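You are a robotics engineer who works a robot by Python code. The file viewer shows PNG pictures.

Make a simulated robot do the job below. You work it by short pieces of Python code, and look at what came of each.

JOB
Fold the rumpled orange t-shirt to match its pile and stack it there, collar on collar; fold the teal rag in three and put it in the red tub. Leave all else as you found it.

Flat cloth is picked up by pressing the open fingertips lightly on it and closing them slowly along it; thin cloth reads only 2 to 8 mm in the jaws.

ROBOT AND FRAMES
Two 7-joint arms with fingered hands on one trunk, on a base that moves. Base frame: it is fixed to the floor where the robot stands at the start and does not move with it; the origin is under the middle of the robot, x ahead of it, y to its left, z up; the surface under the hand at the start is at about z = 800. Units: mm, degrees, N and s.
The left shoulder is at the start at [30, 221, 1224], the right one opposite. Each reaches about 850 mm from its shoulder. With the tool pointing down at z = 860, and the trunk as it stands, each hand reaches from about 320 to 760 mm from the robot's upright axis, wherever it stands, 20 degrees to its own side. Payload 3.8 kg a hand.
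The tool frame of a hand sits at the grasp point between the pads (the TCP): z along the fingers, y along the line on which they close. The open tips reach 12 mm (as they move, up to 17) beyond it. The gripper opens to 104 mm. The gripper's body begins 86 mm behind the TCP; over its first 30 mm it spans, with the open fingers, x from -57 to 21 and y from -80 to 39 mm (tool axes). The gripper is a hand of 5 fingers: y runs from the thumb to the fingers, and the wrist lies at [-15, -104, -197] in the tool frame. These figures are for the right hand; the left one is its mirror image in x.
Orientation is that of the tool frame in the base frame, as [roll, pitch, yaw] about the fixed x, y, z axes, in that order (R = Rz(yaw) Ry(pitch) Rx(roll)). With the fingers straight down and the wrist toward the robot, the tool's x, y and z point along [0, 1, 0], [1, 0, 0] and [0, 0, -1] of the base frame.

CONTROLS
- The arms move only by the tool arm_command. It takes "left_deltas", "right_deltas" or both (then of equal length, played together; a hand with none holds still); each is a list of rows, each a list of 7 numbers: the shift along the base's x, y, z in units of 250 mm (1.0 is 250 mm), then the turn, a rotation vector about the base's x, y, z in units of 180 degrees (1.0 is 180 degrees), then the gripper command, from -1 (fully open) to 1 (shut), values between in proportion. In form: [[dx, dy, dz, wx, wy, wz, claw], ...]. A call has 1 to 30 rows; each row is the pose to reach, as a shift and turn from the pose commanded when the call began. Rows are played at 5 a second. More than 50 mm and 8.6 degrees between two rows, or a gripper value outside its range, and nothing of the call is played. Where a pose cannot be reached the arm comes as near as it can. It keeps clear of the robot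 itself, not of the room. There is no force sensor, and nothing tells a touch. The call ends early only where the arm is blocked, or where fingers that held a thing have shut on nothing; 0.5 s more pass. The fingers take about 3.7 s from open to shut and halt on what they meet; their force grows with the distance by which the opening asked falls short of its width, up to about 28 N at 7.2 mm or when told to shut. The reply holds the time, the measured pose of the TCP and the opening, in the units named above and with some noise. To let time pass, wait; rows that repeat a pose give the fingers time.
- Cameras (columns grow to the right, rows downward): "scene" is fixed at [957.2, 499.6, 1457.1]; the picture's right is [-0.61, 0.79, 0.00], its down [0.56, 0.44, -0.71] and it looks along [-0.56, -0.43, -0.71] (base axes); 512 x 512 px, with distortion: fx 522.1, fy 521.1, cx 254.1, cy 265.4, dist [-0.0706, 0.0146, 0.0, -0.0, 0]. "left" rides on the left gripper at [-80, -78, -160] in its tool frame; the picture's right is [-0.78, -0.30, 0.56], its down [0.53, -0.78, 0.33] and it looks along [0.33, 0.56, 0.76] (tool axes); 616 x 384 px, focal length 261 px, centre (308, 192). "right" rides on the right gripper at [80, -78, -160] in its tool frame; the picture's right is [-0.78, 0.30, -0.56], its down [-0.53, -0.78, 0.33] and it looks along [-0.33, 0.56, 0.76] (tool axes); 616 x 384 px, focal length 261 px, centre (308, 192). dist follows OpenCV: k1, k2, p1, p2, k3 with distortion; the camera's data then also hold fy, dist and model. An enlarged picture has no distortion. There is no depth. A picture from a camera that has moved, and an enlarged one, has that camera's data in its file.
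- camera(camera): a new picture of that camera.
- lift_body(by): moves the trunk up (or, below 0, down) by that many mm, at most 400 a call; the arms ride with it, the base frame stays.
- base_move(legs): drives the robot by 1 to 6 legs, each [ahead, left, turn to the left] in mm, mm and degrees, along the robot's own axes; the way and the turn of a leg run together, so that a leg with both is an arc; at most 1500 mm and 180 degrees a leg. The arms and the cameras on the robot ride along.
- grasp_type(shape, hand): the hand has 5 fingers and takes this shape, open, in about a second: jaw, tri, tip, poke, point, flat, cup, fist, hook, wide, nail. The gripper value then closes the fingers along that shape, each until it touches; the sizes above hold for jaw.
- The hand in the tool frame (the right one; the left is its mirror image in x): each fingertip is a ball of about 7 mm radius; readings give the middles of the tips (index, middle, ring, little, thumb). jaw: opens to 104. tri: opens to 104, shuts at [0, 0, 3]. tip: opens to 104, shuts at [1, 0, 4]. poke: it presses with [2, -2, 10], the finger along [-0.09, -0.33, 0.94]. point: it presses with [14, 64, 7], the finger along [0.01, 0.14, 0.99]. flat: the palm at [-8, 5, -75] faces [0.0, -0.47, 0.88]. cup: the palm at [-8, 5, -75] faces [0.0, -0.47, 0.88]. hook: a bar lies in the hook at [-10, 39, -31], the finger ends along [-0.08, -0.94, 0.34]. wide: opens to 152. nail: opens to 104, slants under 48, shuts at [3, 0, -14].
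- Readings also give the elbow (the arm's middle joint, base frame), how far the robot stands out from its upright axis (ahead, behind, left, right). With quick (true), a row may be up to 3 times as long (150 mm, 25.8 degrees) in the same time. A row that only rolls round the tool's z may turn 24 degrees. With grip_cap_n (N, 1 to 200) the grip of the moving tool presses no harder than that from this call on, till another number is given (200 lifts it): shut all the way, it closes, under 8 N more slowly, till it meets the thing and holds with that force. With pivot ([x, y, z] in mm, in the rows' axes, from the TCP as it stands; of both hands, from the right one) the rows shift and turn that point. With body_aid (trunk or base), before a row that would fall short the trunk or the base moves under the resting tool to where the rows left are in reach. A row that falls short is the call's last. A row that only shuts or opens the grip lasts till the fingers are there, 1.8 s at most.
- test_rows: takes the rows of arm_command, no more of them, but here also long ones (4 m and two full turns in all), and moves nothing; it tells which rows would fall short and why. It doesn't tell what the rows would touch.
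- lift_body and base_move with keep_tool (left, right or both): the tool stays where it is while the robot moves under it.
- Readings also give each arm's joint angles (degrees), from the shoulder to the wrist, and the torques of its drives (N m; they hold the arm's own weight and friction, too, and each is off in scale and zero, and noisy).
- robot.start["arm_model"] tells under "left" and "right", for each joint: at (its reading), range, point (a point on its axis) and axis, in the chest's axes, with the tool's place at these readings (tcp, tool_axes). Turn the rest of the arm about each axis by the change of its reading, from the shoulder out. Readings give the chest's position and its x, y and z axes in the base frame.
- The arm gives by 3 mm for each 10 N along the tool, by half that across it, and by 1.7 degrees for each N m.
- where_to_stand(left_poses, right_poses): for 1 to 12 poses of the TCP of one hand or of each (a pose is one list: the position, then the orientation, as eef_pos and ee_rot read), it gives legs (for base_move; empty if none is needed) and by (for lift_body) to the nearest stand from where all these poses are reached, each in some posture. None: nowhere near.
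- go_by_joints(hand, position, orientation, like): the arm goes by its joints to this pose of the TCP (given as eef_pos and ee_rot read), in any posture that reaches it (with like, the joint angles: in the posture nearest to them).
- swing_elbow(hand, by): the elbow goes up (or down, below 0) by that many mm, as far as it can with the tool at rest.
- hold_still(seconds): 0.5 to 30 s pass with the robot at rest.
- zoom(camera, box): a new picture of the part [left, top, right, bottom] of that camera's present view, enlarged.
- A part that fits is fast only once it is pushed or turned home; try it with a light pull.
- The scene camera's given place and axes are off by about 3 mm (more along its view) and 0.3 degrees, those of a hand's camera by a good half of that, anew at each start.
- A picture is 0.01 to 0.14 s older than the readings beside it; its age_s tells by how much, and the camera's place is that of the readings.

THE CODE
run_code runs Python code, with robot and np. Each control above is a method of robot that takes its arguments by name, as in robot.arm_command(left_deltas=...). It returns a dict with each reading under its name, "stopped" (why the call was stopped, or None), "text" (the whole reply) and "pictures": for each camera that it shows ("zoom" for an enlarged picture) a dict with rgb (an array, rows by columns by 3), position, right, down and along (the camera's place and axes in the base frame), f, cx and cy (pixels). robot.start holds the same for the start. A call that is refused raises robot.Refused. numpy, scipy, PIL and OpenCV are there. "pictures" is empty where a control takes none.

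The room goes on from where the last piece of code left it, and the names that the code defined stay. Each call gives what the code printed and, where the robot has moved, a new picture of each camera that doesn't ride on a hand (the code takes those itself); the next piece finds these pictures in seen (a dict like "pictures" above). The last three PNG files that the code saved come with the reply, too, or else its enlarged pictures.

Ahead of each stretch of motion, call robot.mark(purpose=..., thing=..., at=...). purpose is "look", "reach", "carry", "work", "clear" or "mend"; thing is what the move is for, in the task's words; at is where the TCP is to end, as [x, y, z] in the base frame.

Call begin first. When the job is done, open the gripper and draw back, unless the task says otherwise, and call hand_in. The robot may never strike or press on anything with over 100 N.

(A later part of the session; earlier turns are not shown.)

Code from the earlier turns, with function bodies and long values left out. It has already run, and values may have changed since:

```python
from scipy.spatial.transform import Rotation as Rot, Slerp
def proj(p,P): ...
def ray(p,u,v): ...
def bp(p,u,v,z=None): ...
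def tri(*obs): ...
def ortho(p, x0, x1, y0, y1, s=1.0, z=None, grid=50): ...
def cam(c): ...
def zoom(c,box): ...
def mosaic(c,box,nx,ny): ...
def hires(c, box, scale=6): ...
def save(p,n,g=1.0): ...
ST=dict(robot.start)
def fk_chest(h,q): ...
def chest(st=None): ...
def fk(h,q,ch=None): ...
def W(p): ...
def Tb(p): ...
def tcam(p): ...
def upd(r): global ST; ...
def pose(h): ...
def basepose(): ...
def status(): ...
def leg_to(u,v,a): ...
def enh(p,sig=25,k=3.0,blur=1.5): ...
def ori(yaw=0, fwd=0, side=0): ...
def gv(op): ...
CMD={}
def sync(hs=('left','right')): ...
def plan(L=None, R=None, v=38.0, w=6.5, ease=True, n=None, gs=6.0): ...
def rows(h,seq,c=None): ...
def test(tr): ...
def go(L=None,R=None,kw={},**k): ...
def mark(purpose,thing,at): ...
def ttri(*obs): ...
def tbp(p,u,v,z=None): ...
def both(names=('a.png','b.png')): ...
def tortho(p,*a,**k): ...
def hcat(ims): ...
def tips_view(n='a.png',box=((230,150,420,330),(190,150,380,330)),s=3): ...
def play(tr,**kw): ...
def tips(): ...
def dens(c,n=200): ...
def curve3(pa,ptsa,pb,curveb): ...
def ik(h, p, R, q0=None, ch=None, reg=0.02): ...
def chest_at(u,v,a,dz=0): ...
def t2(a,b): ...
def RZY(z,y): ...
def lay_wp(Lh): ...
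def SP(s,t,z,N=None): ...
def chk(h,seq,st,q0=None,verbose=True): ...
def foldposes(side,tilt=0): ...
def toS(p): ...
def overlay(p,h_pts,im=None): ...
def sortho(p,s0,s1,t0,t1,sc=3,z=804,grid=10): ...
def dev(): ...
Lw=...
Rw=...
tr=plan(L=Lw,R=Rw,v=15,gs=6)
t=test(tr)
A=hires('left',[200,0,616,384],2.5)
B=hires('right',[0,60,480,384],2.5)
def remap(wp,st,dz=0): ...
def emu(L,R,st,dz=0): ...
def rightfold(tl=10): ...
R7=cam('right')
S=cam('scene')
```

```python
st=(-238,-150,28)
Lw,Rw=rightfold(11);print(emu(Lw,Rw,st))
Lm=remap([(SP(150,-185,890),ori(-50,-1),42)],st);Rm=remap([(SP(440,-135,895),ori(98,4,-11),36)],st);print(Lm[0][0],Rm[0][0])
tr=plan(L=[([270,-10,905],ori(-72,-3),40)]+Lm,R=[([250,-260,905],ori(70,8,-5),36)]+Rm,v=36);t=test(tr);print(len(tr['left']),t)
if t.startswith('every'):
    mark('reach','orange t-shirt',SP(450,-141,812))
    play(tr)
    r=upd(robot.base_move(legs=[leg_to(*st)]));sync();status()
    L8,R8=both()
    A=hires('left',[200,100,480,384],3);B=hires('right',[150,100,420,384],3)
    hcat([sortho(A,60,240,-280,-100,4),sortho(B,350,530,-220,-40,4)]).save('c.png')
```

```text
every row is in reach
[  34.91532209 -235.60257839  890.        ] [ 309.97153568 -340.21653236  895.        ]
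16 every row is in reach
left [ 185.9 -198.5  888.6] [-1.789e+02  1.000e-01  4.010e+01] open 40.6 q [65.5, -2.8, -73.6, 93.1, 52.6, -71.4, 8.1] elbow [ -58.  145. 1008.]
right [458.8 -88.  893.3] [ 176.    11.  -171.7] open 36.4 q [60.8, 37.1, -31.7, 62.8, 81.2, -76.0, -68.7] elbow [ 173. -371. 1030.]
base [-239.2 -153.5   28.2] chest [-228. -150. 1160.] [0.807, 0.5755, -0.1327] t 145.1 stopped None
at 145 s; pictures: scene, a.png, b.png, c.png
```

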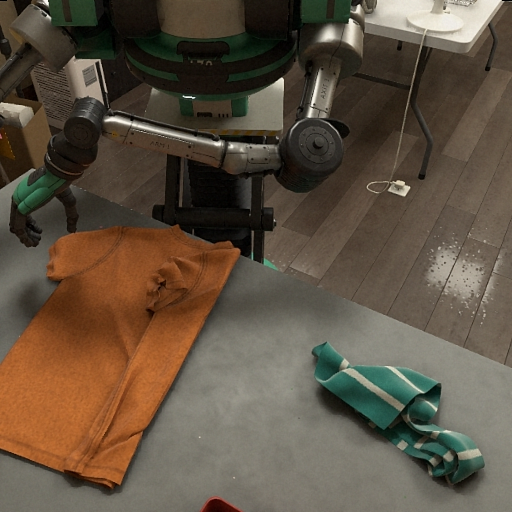

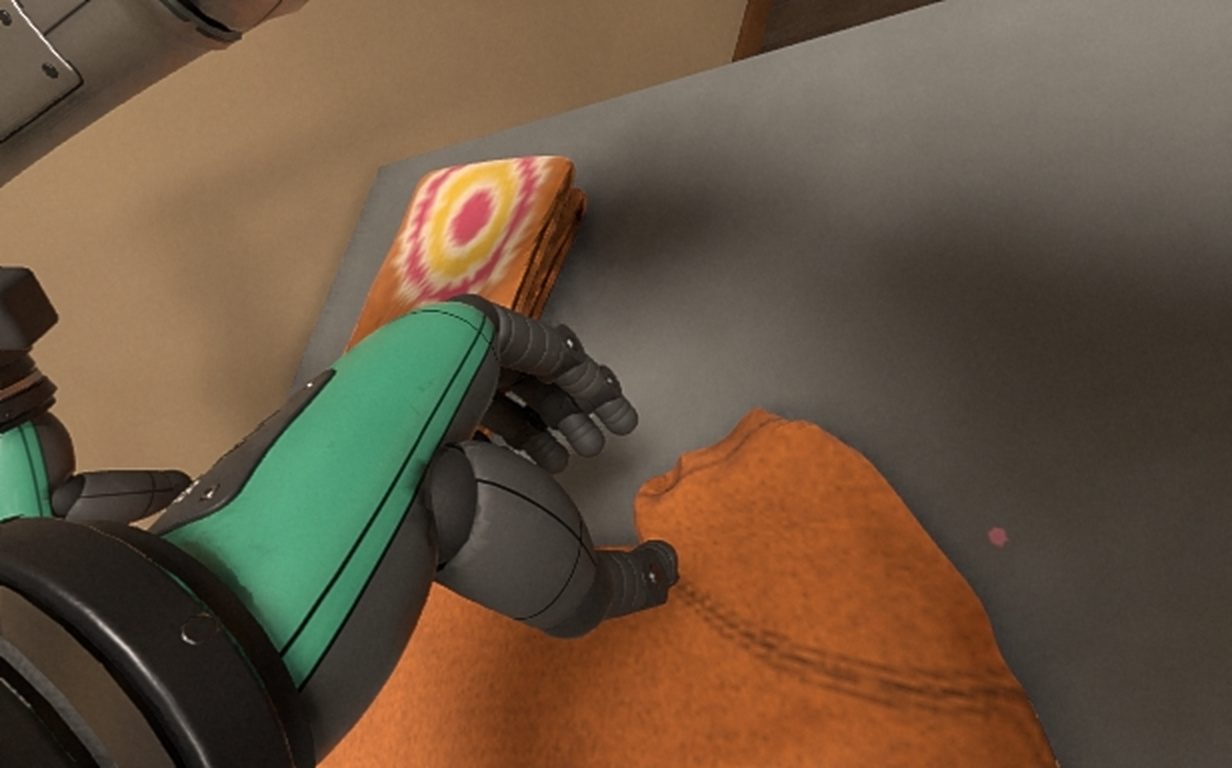

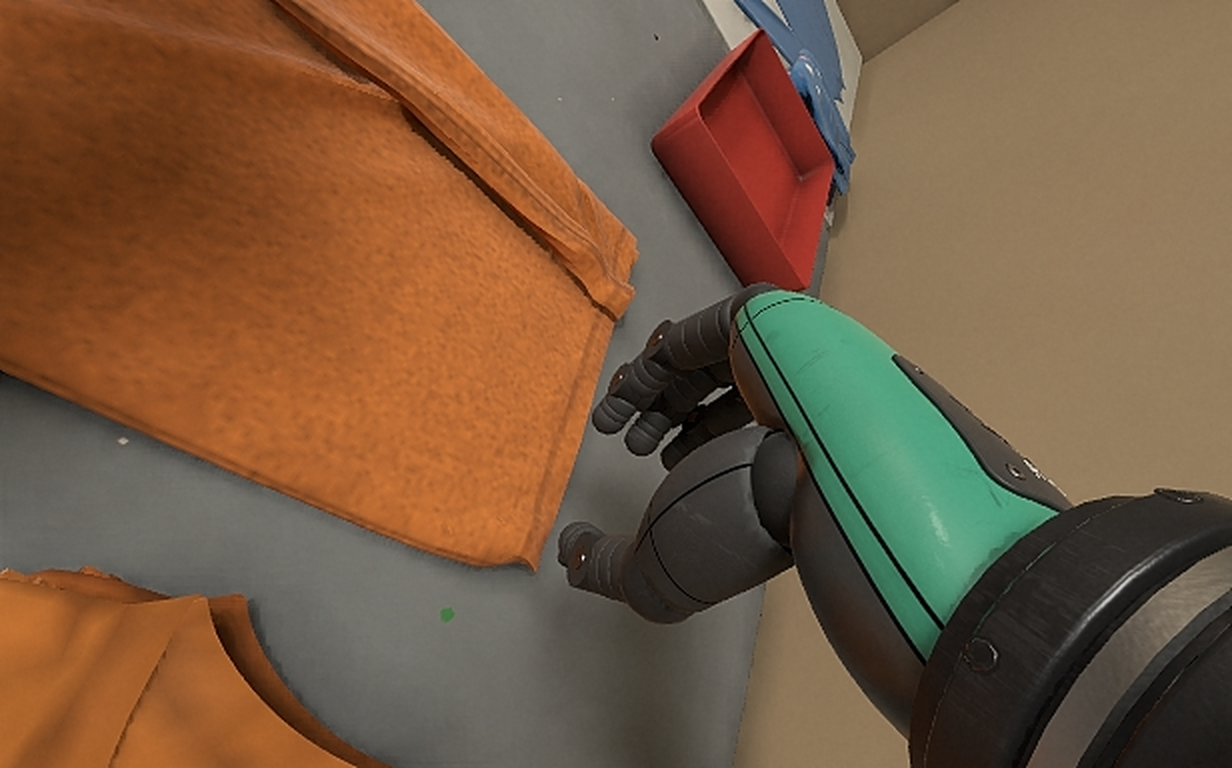

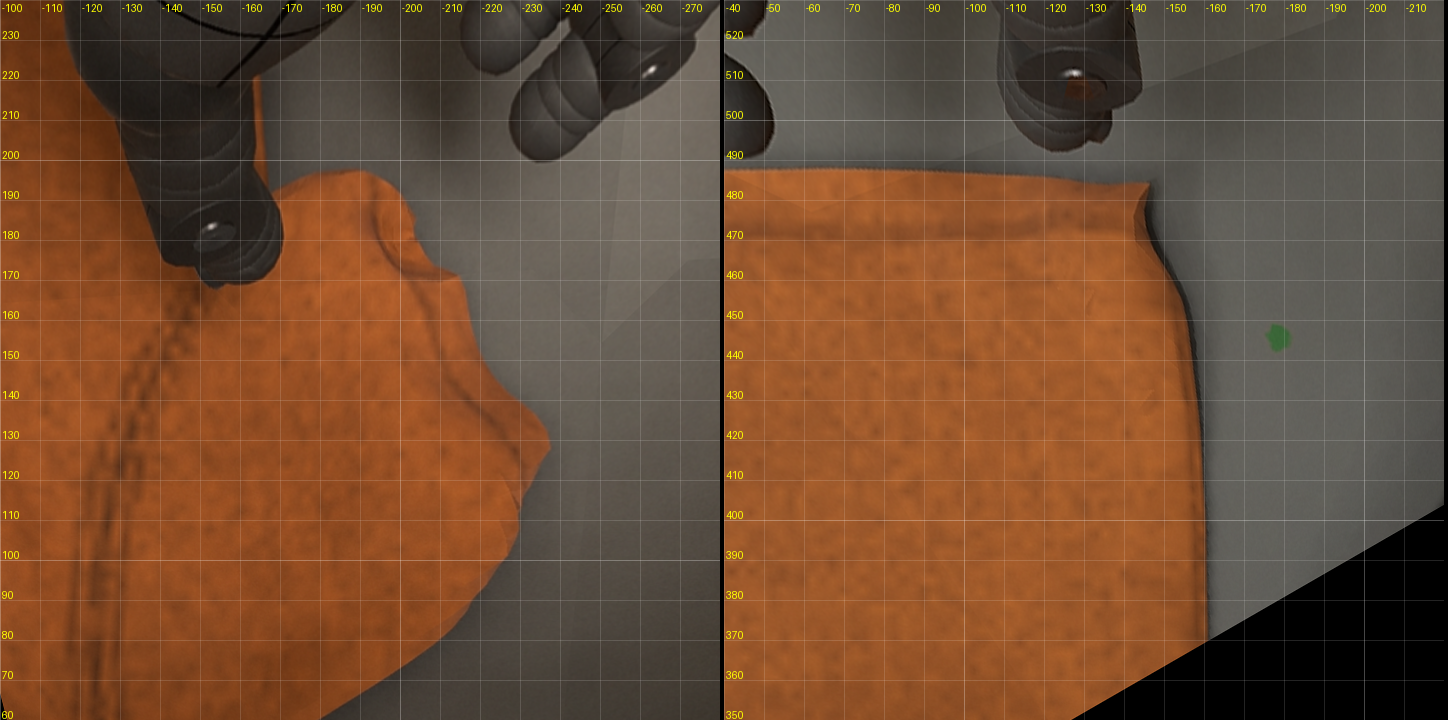

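```python
CMD['left'][2]=42;CMD['right'][2]=36
tr=plan(L=[(SP(133,-208,840),ori(-50,-1),42),(SP(133,-208,813),None,42)],R=[(SP(448,-139,840),ori(100,4.5,-10),36),(SP(448,-139,812),None,36)],v=18)
t=test(tr);print(t)
if t.startswith('every'):
    play(tr);dev();tips_view(box=((250,170,400,320),(220,170,370,320)))
```

```text
every row is in reach
left S [ 132.  -207.9  814.5] dev [-1.  -0.1  1.5] open 40.9 tipsS [[140.0, -235.0, 810.0], [155.0, -227.0, 810.0], [170.0, -220.0, 814.0], [118.0, -182.0, 813.0]]
right S [ 447.6 -138.3  815.7] dev [-0.5  0.7  3.7] open 37.0 tipsS [[443.0, -112.0, 812.0], [459.0, -114.0, 816.0], [477.0, -114.0, 821.0], [448.0, -164.0, 811.0]]
at 147 s; pictures: scene, a.png
```

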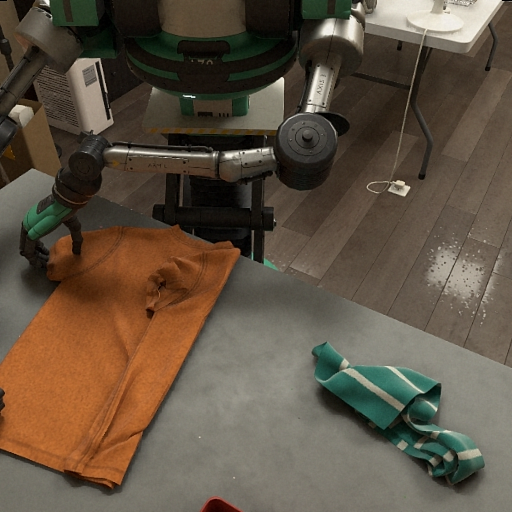

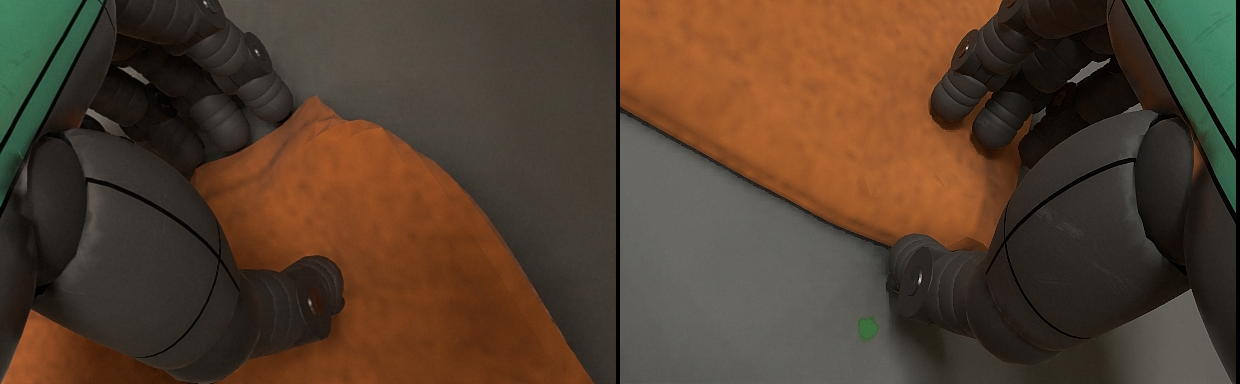

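```python
yl=ori(-50,0)[:,1];pl=SP(133,-208,812.7)
go(L=[(pl-1*yl,ori(-50,0.5),39),(pl-11*yl,ori(-50,-0.5),14),(pl-16*yl+[0,0,-0.7],ori(-50,-1),0)],
   R=[(SP(448,-138,813.2),ori(100,4,-10),33),(SP(448,-130,812.5),ori(100,5,-10),12),(SP(448,-125,811.5),ori(100,5,-10),0)],ease=False,gs=3.5)
dev();tips();A,B=tips_view('b.png',box=((250,170,400,320),(220,170,370,320)))
mark('work','orange t-shirt',SP(450,-43,826))
tr=plan(L=[(SP(125,-183,845),ori(-54,4),0),(SP(126,-145,888),ori(-60,11),0)],R=[(SP(449,-121,830),ori(100,0,-10),0),(SP(450,-104,848),ori(100,-8,-11),0)],v=14)
t=test(tr);print(t)
if t.startswith('every'):
    play(tr);dev();tips();tips_view(box=((230,140,450,340),(170,140,390,340)))
```

```text
left S [ 124.5 -193.6  813.5] dev [-1.   0.   1.5] open 8.1 tipsS [[127.0, -205.0, 809.0], [140.0, -198.0, 811.0], [152.0, -187.0, 813.0], [127.0, -191.0, 814.0]]
right S [ 447.4 -124.5  814.2] dev [-0.7  0.3  2.7] open 7.0 tipsS [[441.0, -114.0, 811.0], [458.0, -113.0, 813.0], [475.0, -119.0, 819.0], [445.0, -129.0, 814.0]]
left [[-3.1, 11.8, 4.1], [11.9, 11.4, 2.7], [27.8, 7.0, 0.2], [43.4, 9.3, -11.5], [2.9, -1.2, -0.8]]
right [[7.1, 9.7, 3.0], [-10.2, 11.5, 3.9], [-27.6, 6.4, 0.2], [-43.4, 7.9, -12.1], [1.9, -4.5, -0.3]]
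every row is in reach
left S [ 125.8 -143.9  889. ] dev [-0.4  1.   1. ] open 4.8 tipsS [[127.0, -155.0, 887.0], [142.0, -153.0, 887.0], [155.0, -140.0, 889.0], [133.0, -141.0, 890.0]]
right S [ 449.8 -103.3  848. ] dev [-0.3  0.6 -0. ] open 2.2 tipsS [[444.0, -94.0, 841.0], [463.0, -95.0, 845.0], [478.0, -101.0, 854.0], [451.0, -106.0, 847.0]]
left [[-2.1, 10.2, 4.0], [12.3, 13.2, 4.8], [28.5, 5.5, 0.6], [42.0, 7.8, -12.3], [7.2, -0.1, -1.0]]
right [[7.3, 10.2, 4.4], [-11.9, 9.2, 4.0], [-28.2, 3.0, -0.9], [-43.3, 4.7, -11.5], [-1.1, -2.5, 1.1]]
at 153 s; pictures: scene, b.png, a.png
```

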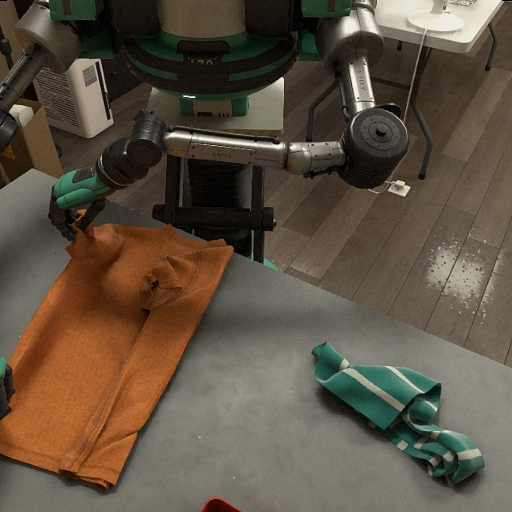

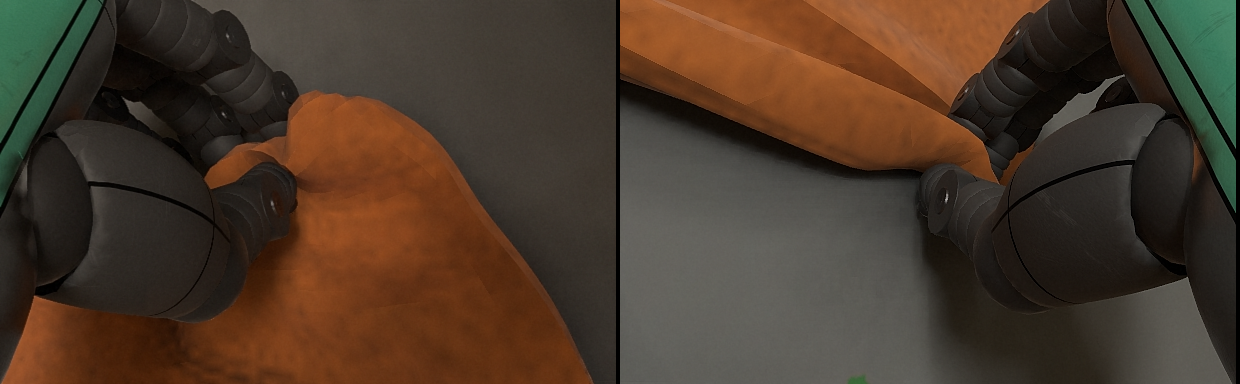

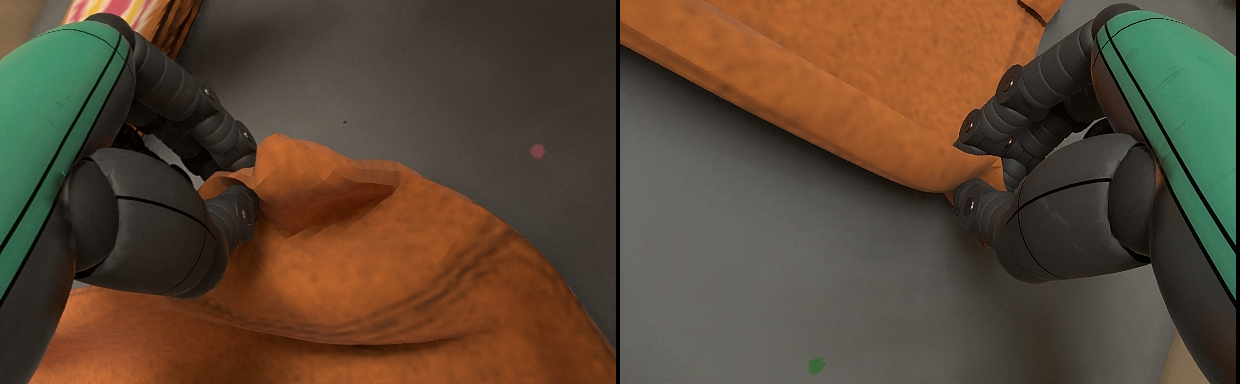

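```python
tr=plan(L=[(SP(128,-95,905),ori(-66,18),0),(SP(130,-40,885),ori(-70,27),0)],R=[(SP(451,-88,851),ori(101,-15,-12),0),(SP(452,-66,842),ori(102,-22,-12),0)],v=15)
t=test(tr);print(t)
if t.startswith('every'):
    play(tr);dev()
    S7=hires('scene',[0,190,260,512],3.5);A=hires('left',[150,60,616,384],2.5);B=hires('right',[0,0,420,384],2.5)
    hcat([sortho(S7,-30,520,-160,140,1.7,806,25),sortho(A,-30,520,-160,140,1.7,806,25),sortho(B,-30,520,-160,140,1.7,806,25)]).save('a.png');save(A,'b.png')
```

```text
every row is in reach
left S [129.5 -38.8 885.1] dev [-0.7  1.1  0.1] open 4.8 tipsS [[129.0, -50.0, 886.0], [144.0, -51.0, 887.0], [158.0, -39.0, 887.0], [137.0, -37.0, 886.0]]
right S [451.4 -65.5 842. ] dev [-0.7  0.3 -0. ] open 2.2 tipsS [[446.0, -58.0, 833.0], [464.0, -59.0, 837.0], [479.0, -62.0, 848.0], [452.0, -68.0, 842.0]]
at 156 s; pictures: scene, a.png, b.png
```

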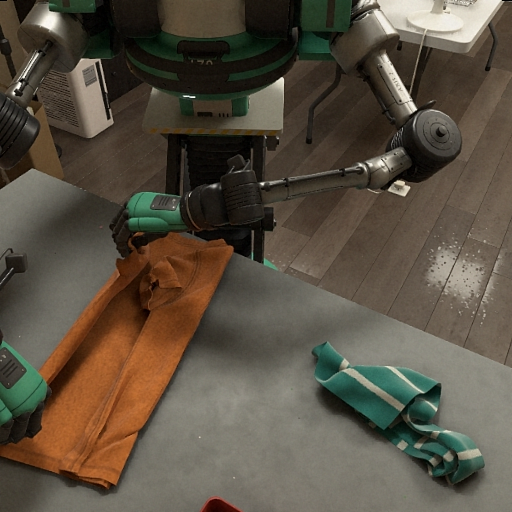

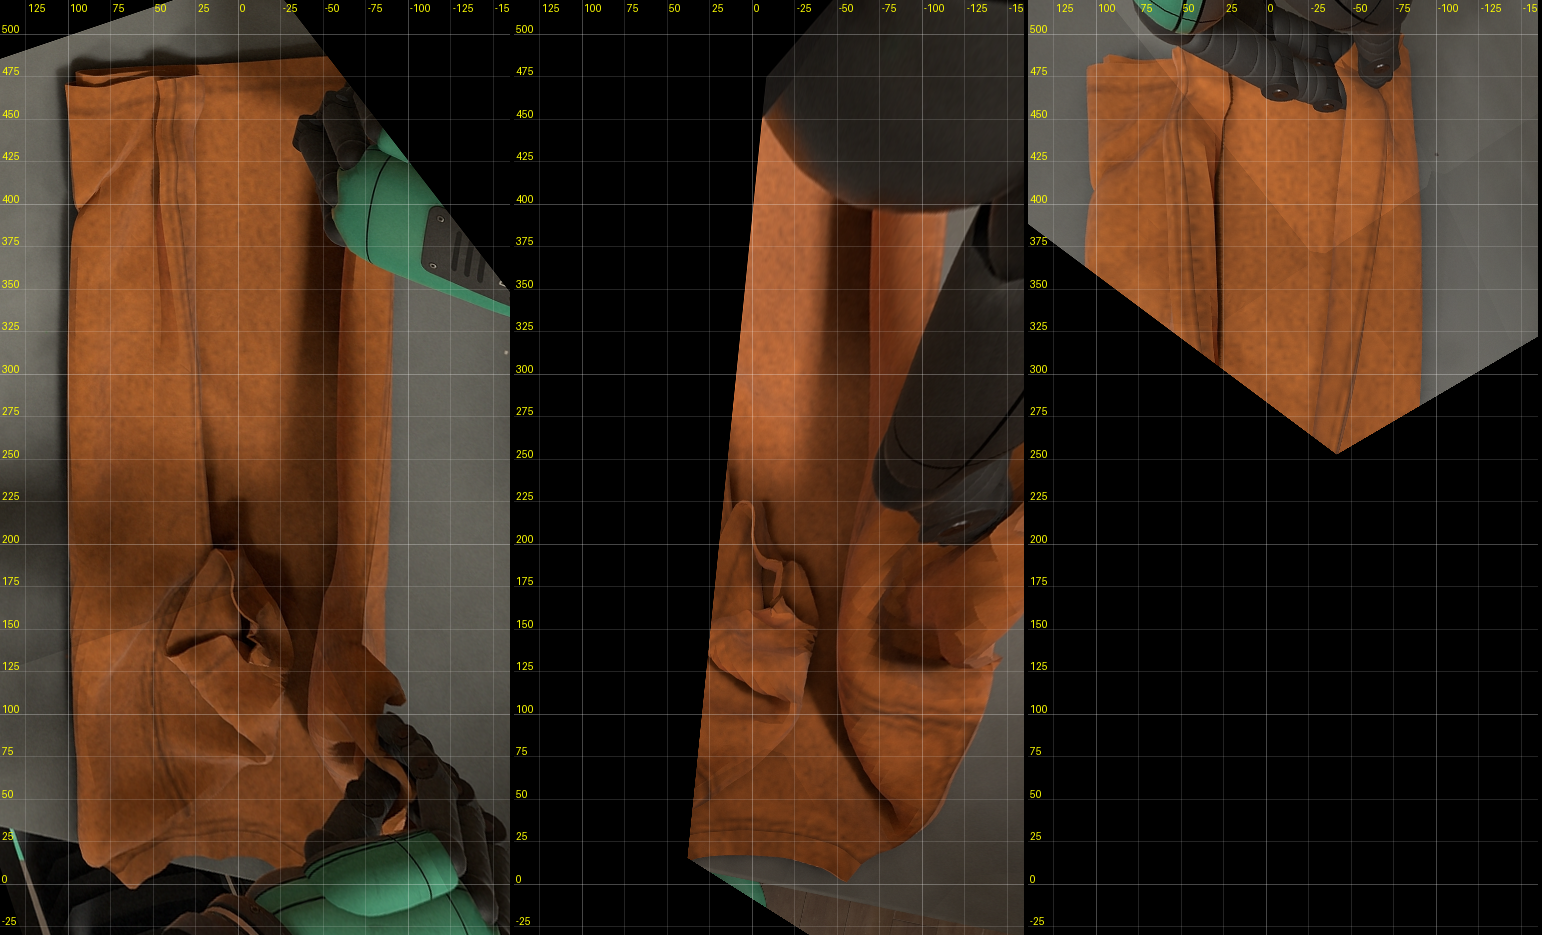

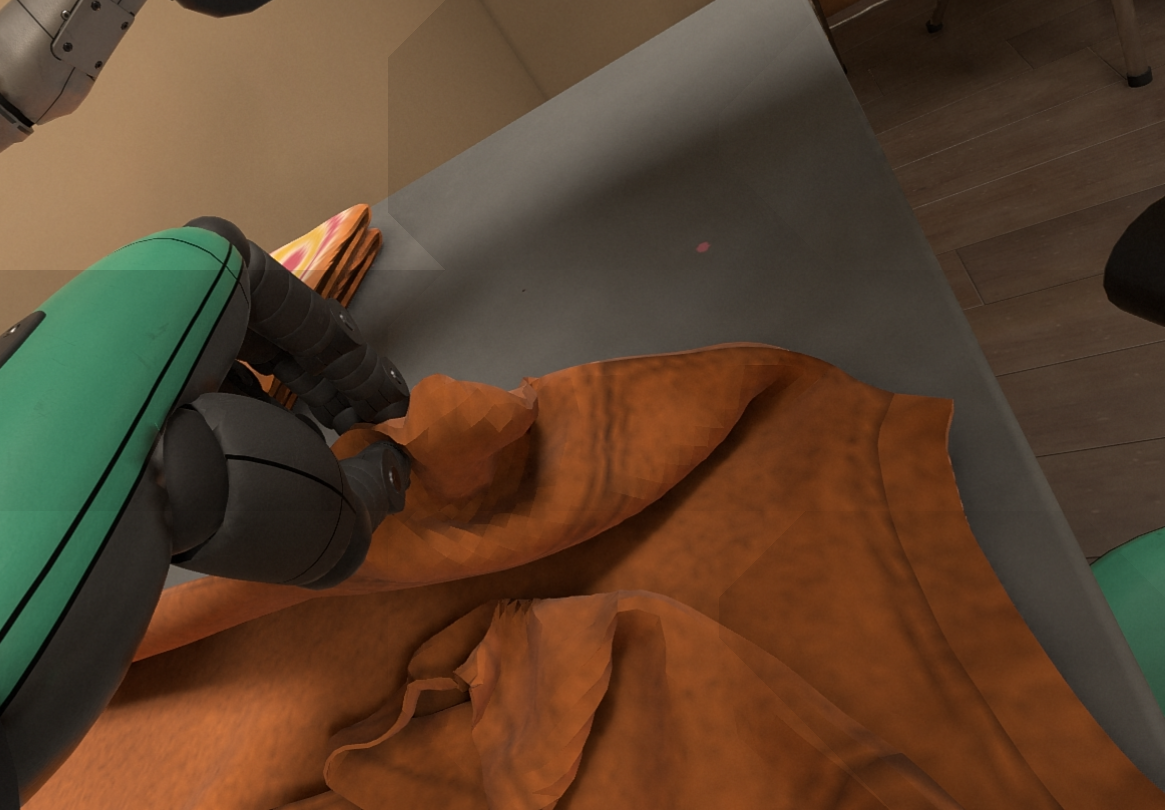

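```python
Lw=[(SP(132,-5,842),ori(-72,33),0),(SP(132,-1,843),None,28),(SP(132,16,858),ori(-70,28),32),(SP(125,45,915),ori(-55,15),38)]
Rw=[(SP(453,-55,826),ori(102,-25,-12),0),(SP(453,-53,828),None,30),(SP(452,-32,840),ori(100,-22,-12),34),(SP(425,-25,905),ori(85,-5,-8),38)]
tr=plan(L=Lw,R=Rw,v=15,gs=6);t=test(tr);print(len(tr['left']),t)
if t.startswith('every'):
    play(plan(L=Lw[:1],R=Rw[:1],v=15));dev()
    mark('clear','orange t-shirt',Lw[-1][0])
    play(plan(L=Lw[1:],R=Rw[1:],v=18,gs=6));dev()
    S7=hires('scene',[0,190,260,512],3.5);A=hires('left',[150,60,616,384],2.5);B=hires('right',[0,0,420,384],2.5)
    hcat([sortho(S7,-30,520,-160,140,1.7,806,25),sortho(A,-30,520,-160,140,1.7,806,25),sortho(B,-30,520,-160,140,1.7,806,25)]).save('a.png');save(A,'b.png');save(B,'c.png')
```

```text
17 every row is in reach
left S [131.6  -4.  841.9] dev [-0.6  0.9 -0.1] open 4.8 tipsS [[131.0, -15.0, 844.0], [145.0, -16.0, 845.0], [160.0, -5.0, 844.0], [139.0, -3.0, 843.0]]
right S [452.7 -54.  825.8] dev [-0.5  0.9 -0.2] open 2.2 tipsS [[447.0, -47.0, 816.0], [466.0, -47.0, 821.0], [480.0, -51.0, 831.0], [454.0, -57.0, 826.0]]
left S [124.9  45.5 915.2] dev [-0.2  0.5  0.2] open 38.1 tipsS [[130.0, 19.0, 918.0], [144.0, 26.0, 917.0], [161.0, 32.0, 921.0], [115.0, 69.0, 906.0]]
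right S [425.  -24.8 905.9] dev [-0.1  0.2  0.9] open 36.7 tipsS [[428.0, 1.0, 899.0], [444.0, -4.0, 901.0], [460.0, -8.0, 907.0], [418.0, -49.0, 905.0]]
at 161 s; pictures: scene, a.png, b.png, c.png
```

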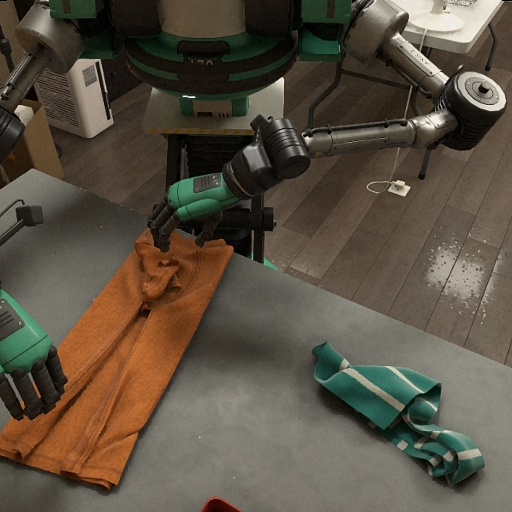

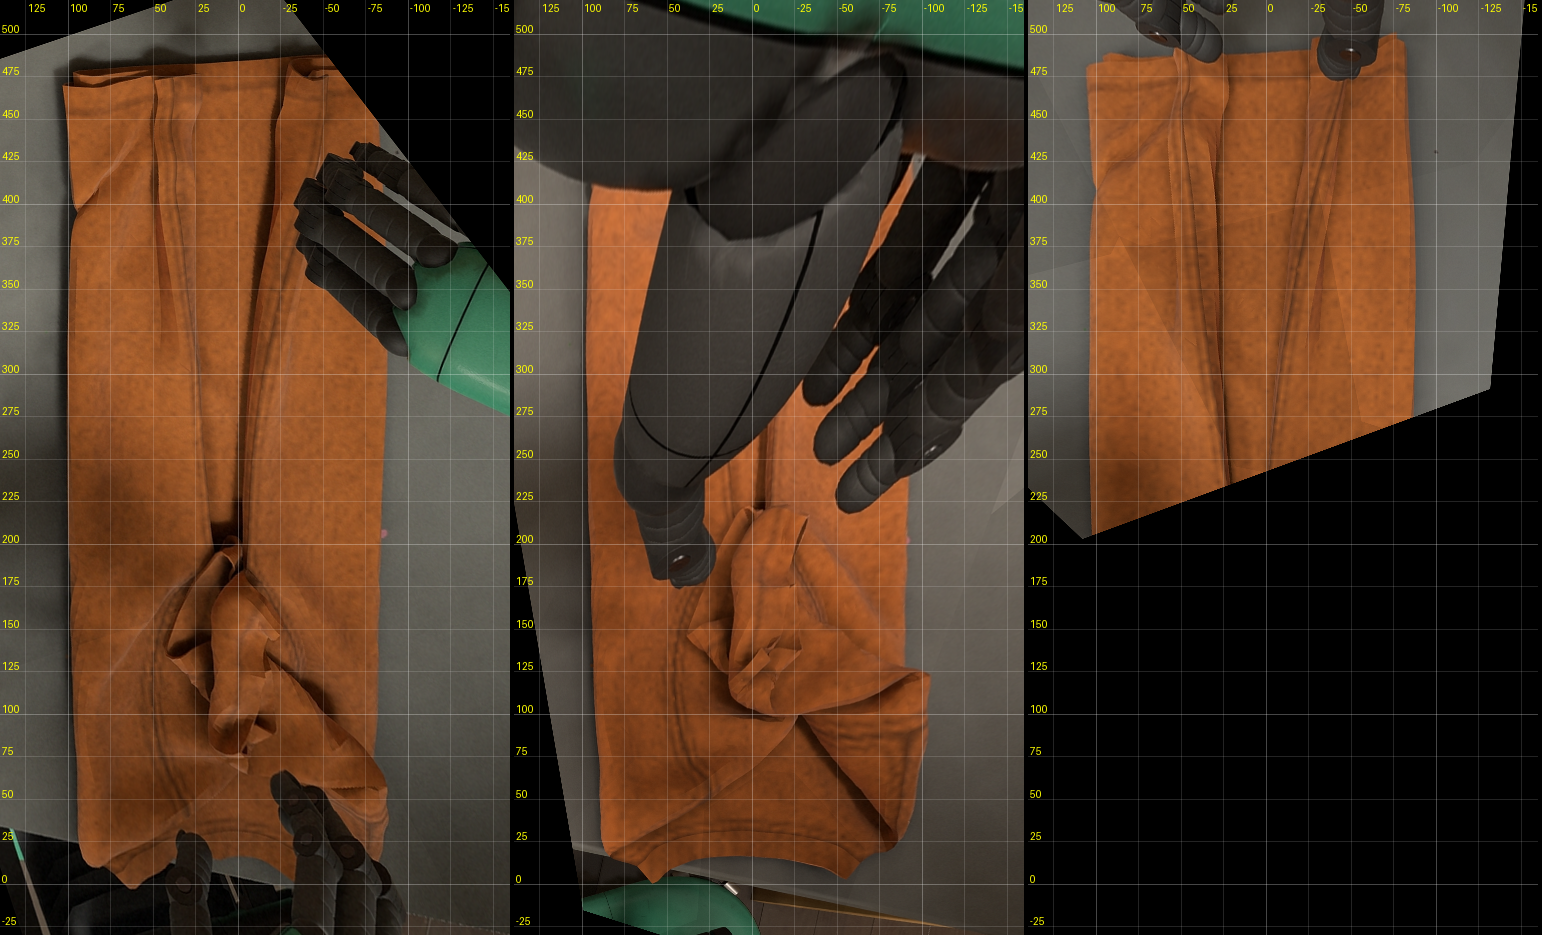

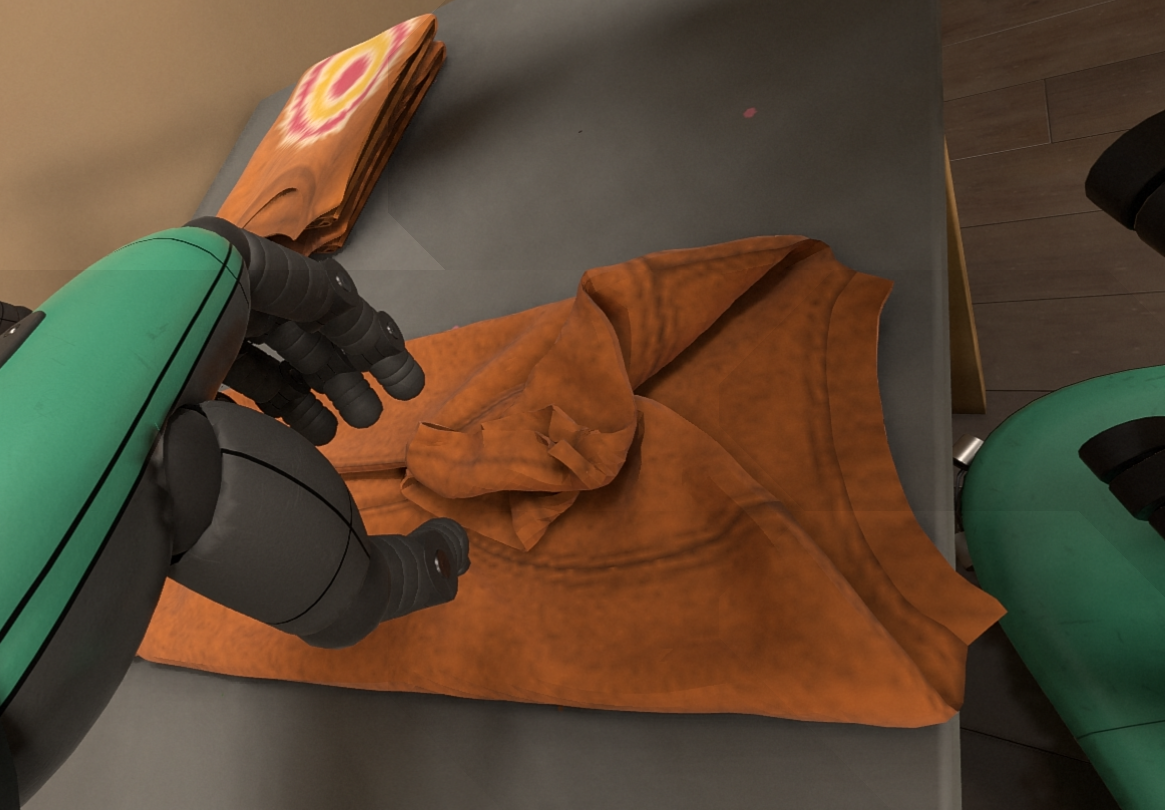

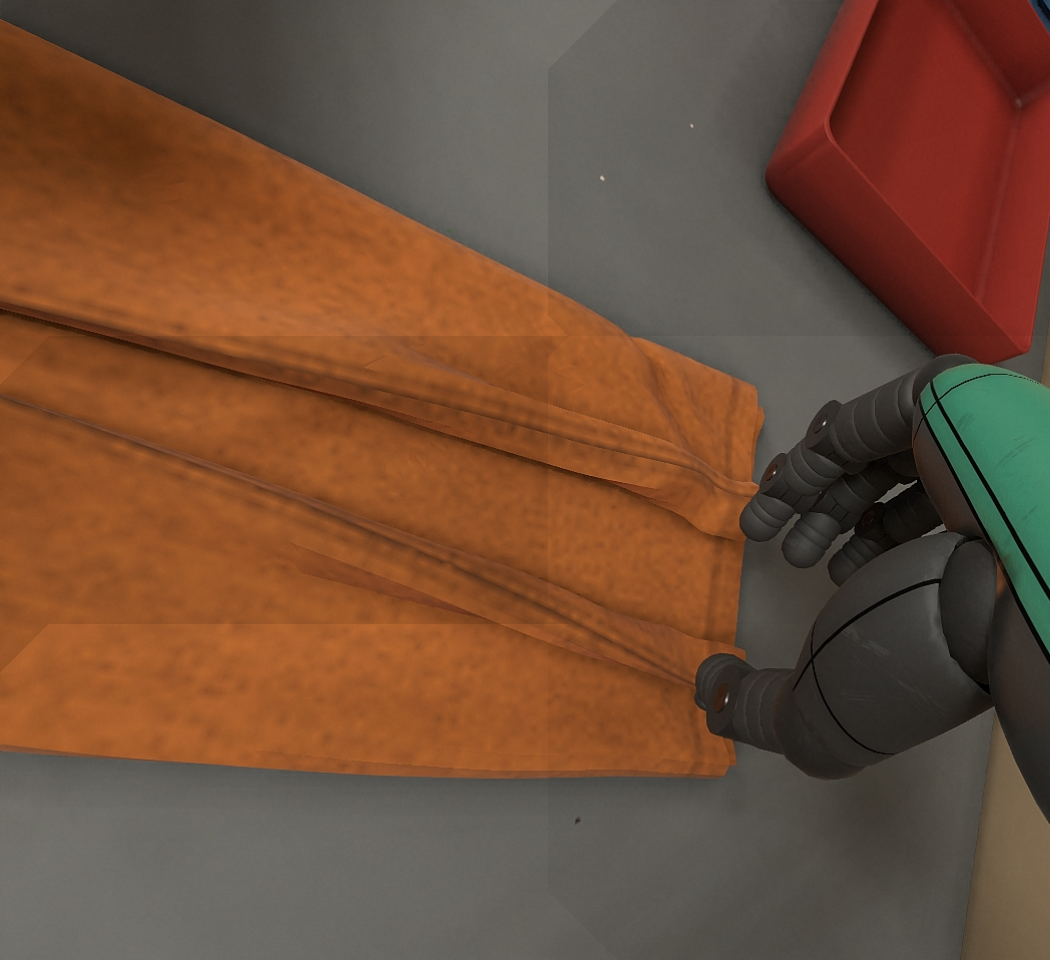

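```python
A=hires('left',[290,130,520,320],5);save(A,'a.png',.8)
B=hires('scene',[110,215,220,325],8);save(B,'b.png',.75)
```

```text
at 161 s; pictures: a.png, b.png
```

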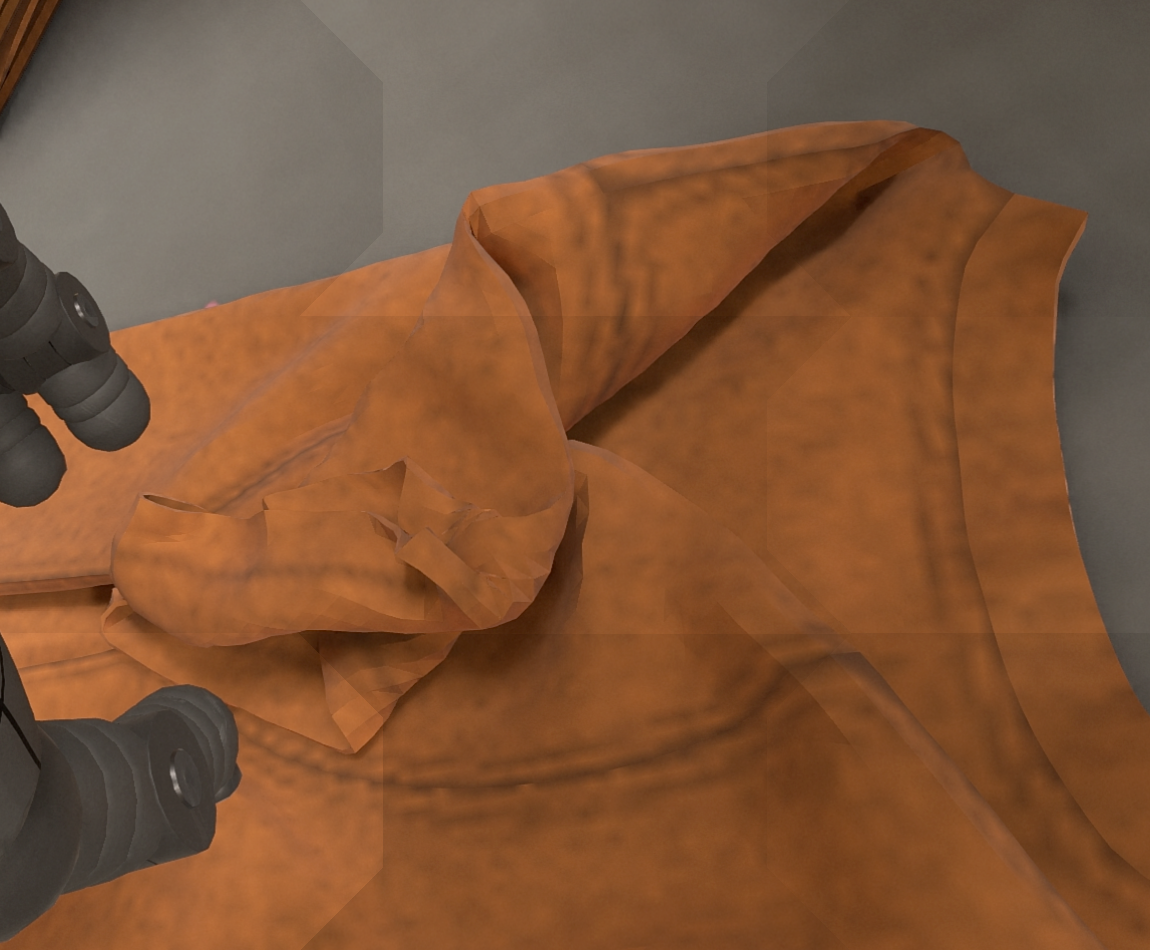

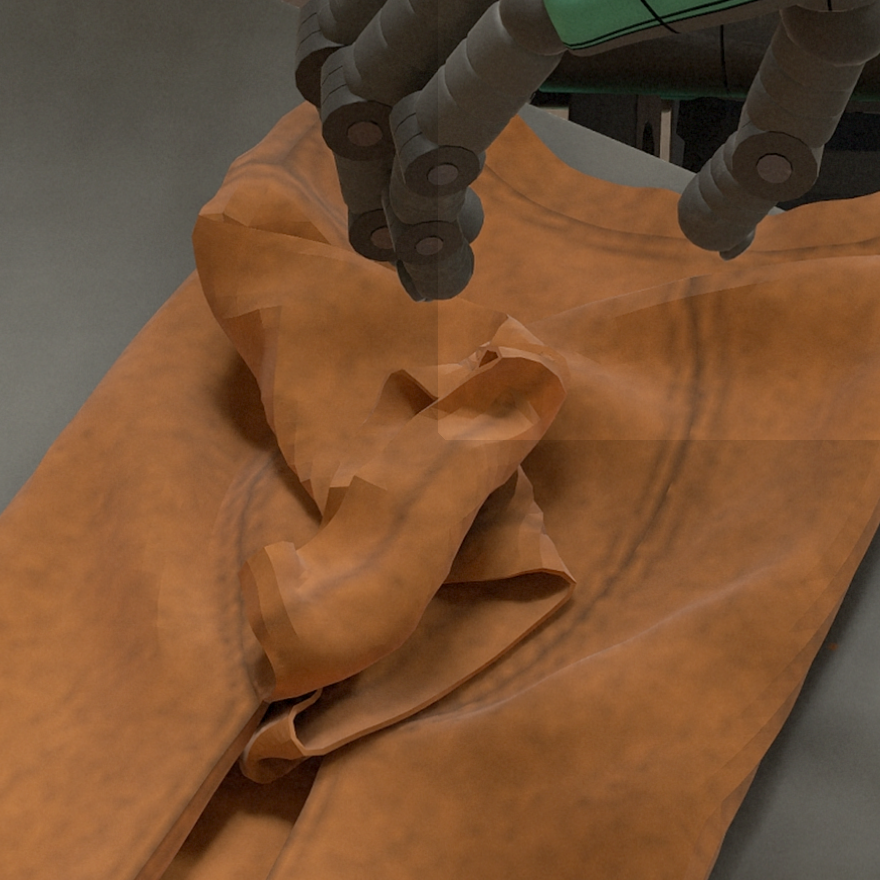

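```python
def s3(a,b):
    X,r=ttri((A,*a),(B,*b));return toS(X).round(1),r
print('stand',s3((470,195),(200,215)))
print('shoulder seam',s3((590,165),(243,160)))
print('r underarm',s3((145,495),(280,545)))
print('r tip',s3((405,460),(400,372)))
print('r bunch',s3((480,615),(563,380)))
print('l corner',s3((355,750),(573,583)))
print('l underarm',s3((105,625),(305,755)))
print('r armpit',s3((112,580),(268,700)))
```

```text
stand (array([ 99.6, -57.6, 853.1]), array([1.8, 1.8]))
shoulder seam (array([ 76.5, -60. , 848.6]), array([1.9, 1.9]))
r underarm (array([176.6,  -1.8, 848. ]), array([3.6, 3.6]))
r tip (array([118. ,  -4.3, 840.4]), array([2.9, 2.9]))
r bunch (array([104.5,  26.7, 834.6]), array([2.5, 2.5]))
l corner (array([140.5,  43. , 813.5]), array([2.4, 2.4]))
l underarm (array([205.5,  14.5, 821. ]), array([3.1, 3.1]))
r armpit (array([200.1,   5.6, 827.9]), array([2.2, 2.2]))
at 161 s; pictures: none, as the robot has not moved
```

```python
mark('work','orange t-shirt',SP(125,0,820))
r=upd(robot.grasp_type(shape='flat',hand='left'));print(r['stopped'],ST['left_fingertips'],ST['left_opening']);status()
save(zoom('scene',[90,100,330,340]),'a.png',.7)
```

```text
None [[-10.9, 93.8, -22.0], [11.6, 98.8, -12.2], [31.4, 91.1, -17.2], [53.0, 71.1, -29.5], [-46.3, 54.2, -45.8]] 96.0
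left [113.8  22.1 915.2] [1.647e+02 1.000e-01 3.510e+01] open 96.0 q [65.6, 50.6, -69.3, 121.1, 89.7, -46.5, -24.2] elbow [-238.  332. 1055.]
right [421.5  16.4 905.7] [-174.8    8.   175.2] open 36.7 q [68.0, 25.4, -41.9, 65.2, 62.2, -75.3, -36.6] elbow [ 180. -303. 1040.]
base [-239.2 -153.5   28.2] chest [-229. -149. 1161.] [0.807, 0.5755, -0.132] t 161.8 stopped None
at 162 s; pictures: scene, a.png
```

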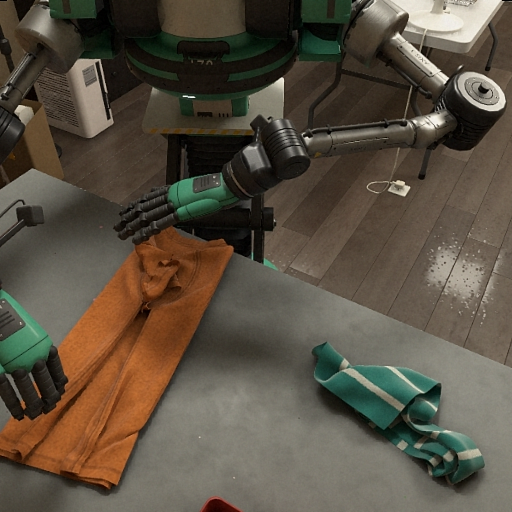

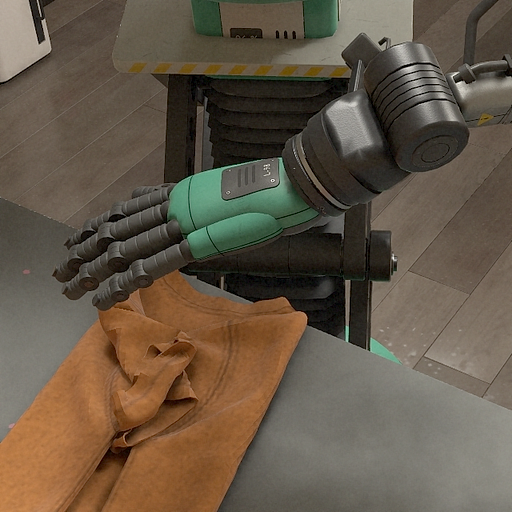

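```python
CMD['left'][2]=104
def at_tip(P,R,tip=(11.6,98.8,-12.2)): return (np.asarray(P,float)-R@np.array(tip),R,104)
Lw=[at_tip(SP(100,-108,885),ori(-72,-10)),at_tip(SP(98,-106,830),ori(-76,-12)),at_tip(SP(90,-55,829),ori(-76,-4)),at_tip(SP(112,-5,831),ori(-78,10)),at_tip(SP(135,60,829),ori(-78,16)),at_tip(SP(145,90,890),ori(-70,12))]
tr=plan(L=Lw,v=20);t=test(tr);print(len(tr['left']),t)
if t.startswith('every'):
    play(tr);status()
    A=hires('left',[200,60,560,384],3);save(A,'a.png',.8)
    B=hires('scene',[80,205,250,345],6);save(B,'b.png',.75)
```

```text
22 every row is in reach
left [ 80.3 155.  857.9] [1.681e+02 1.000e-01 2.000e+01] open 96.0 q [62.1, 58.8, -67.1, 103.3, 116.0, -62.8, -69.6] elbow [-279.  342. 1062.]
right [421.5  16.5 905.6] [-174.8    8.   175.2] open 36.7 q [68.2, 25.5, -41.8, 65.4, 62.2, -75.5, -36.5] elbow [ 180. -303. 1039.]
base [-239.2 -153.5   28.2] chest [-228. -149. 1159.] [0.8069, 0.5754, -0.1336] t 166.7 stopped None
at 167 s; pictures: scene, a.png, b.png
```

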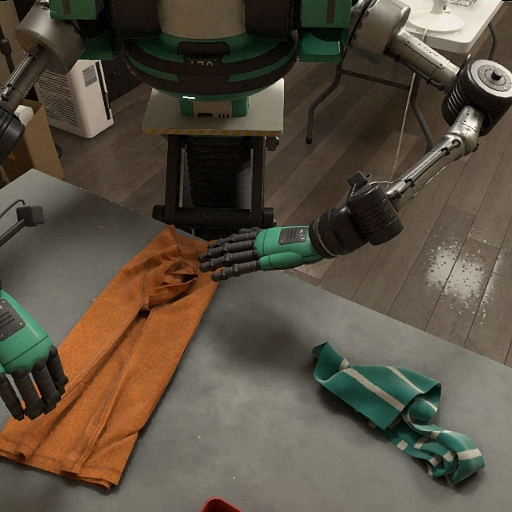

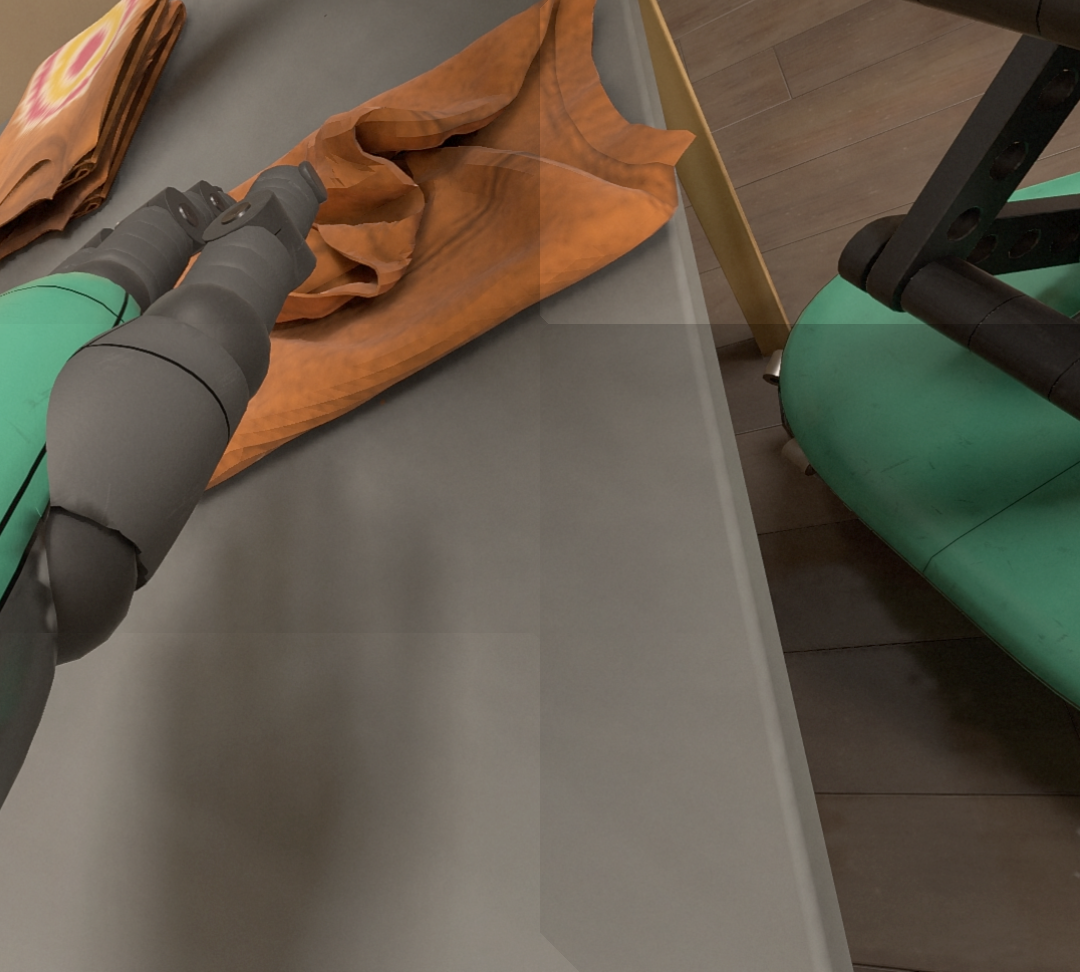

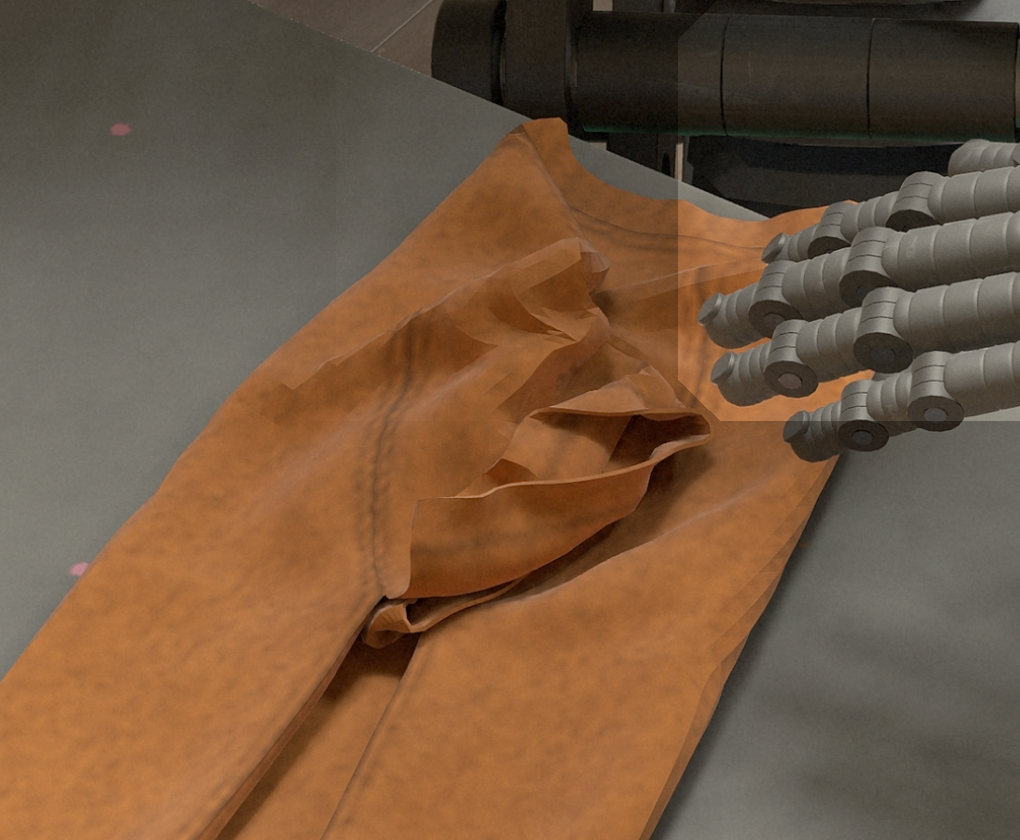

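```python
S7=hires('scene',[0,190,260,512],3.5);C=hires('right',[0,0,420,384],2.5)
hcat([sortho(S7,-30,520,-160,140,1.7,806,25),sortho(A,-30,520,-160,140,1.7,806,25),sortho(C,-30,520,-160,140,1.7,806,25)]).save('a.png')
print(s3((360,115),(580,240)),s3((410,235),(705,420)),s3((275,320),(413,497)))
```

```text
(array([ 91.7,  19.2, 860.4]), array([0.4, 0.4])) (array([101.2,  53.5, 819.3]), array([8.8, 8.8])) (array([173. ,  11.2, 815.1]), array([15.9, 15.9]))
at 167 s; pictures: a.png
```

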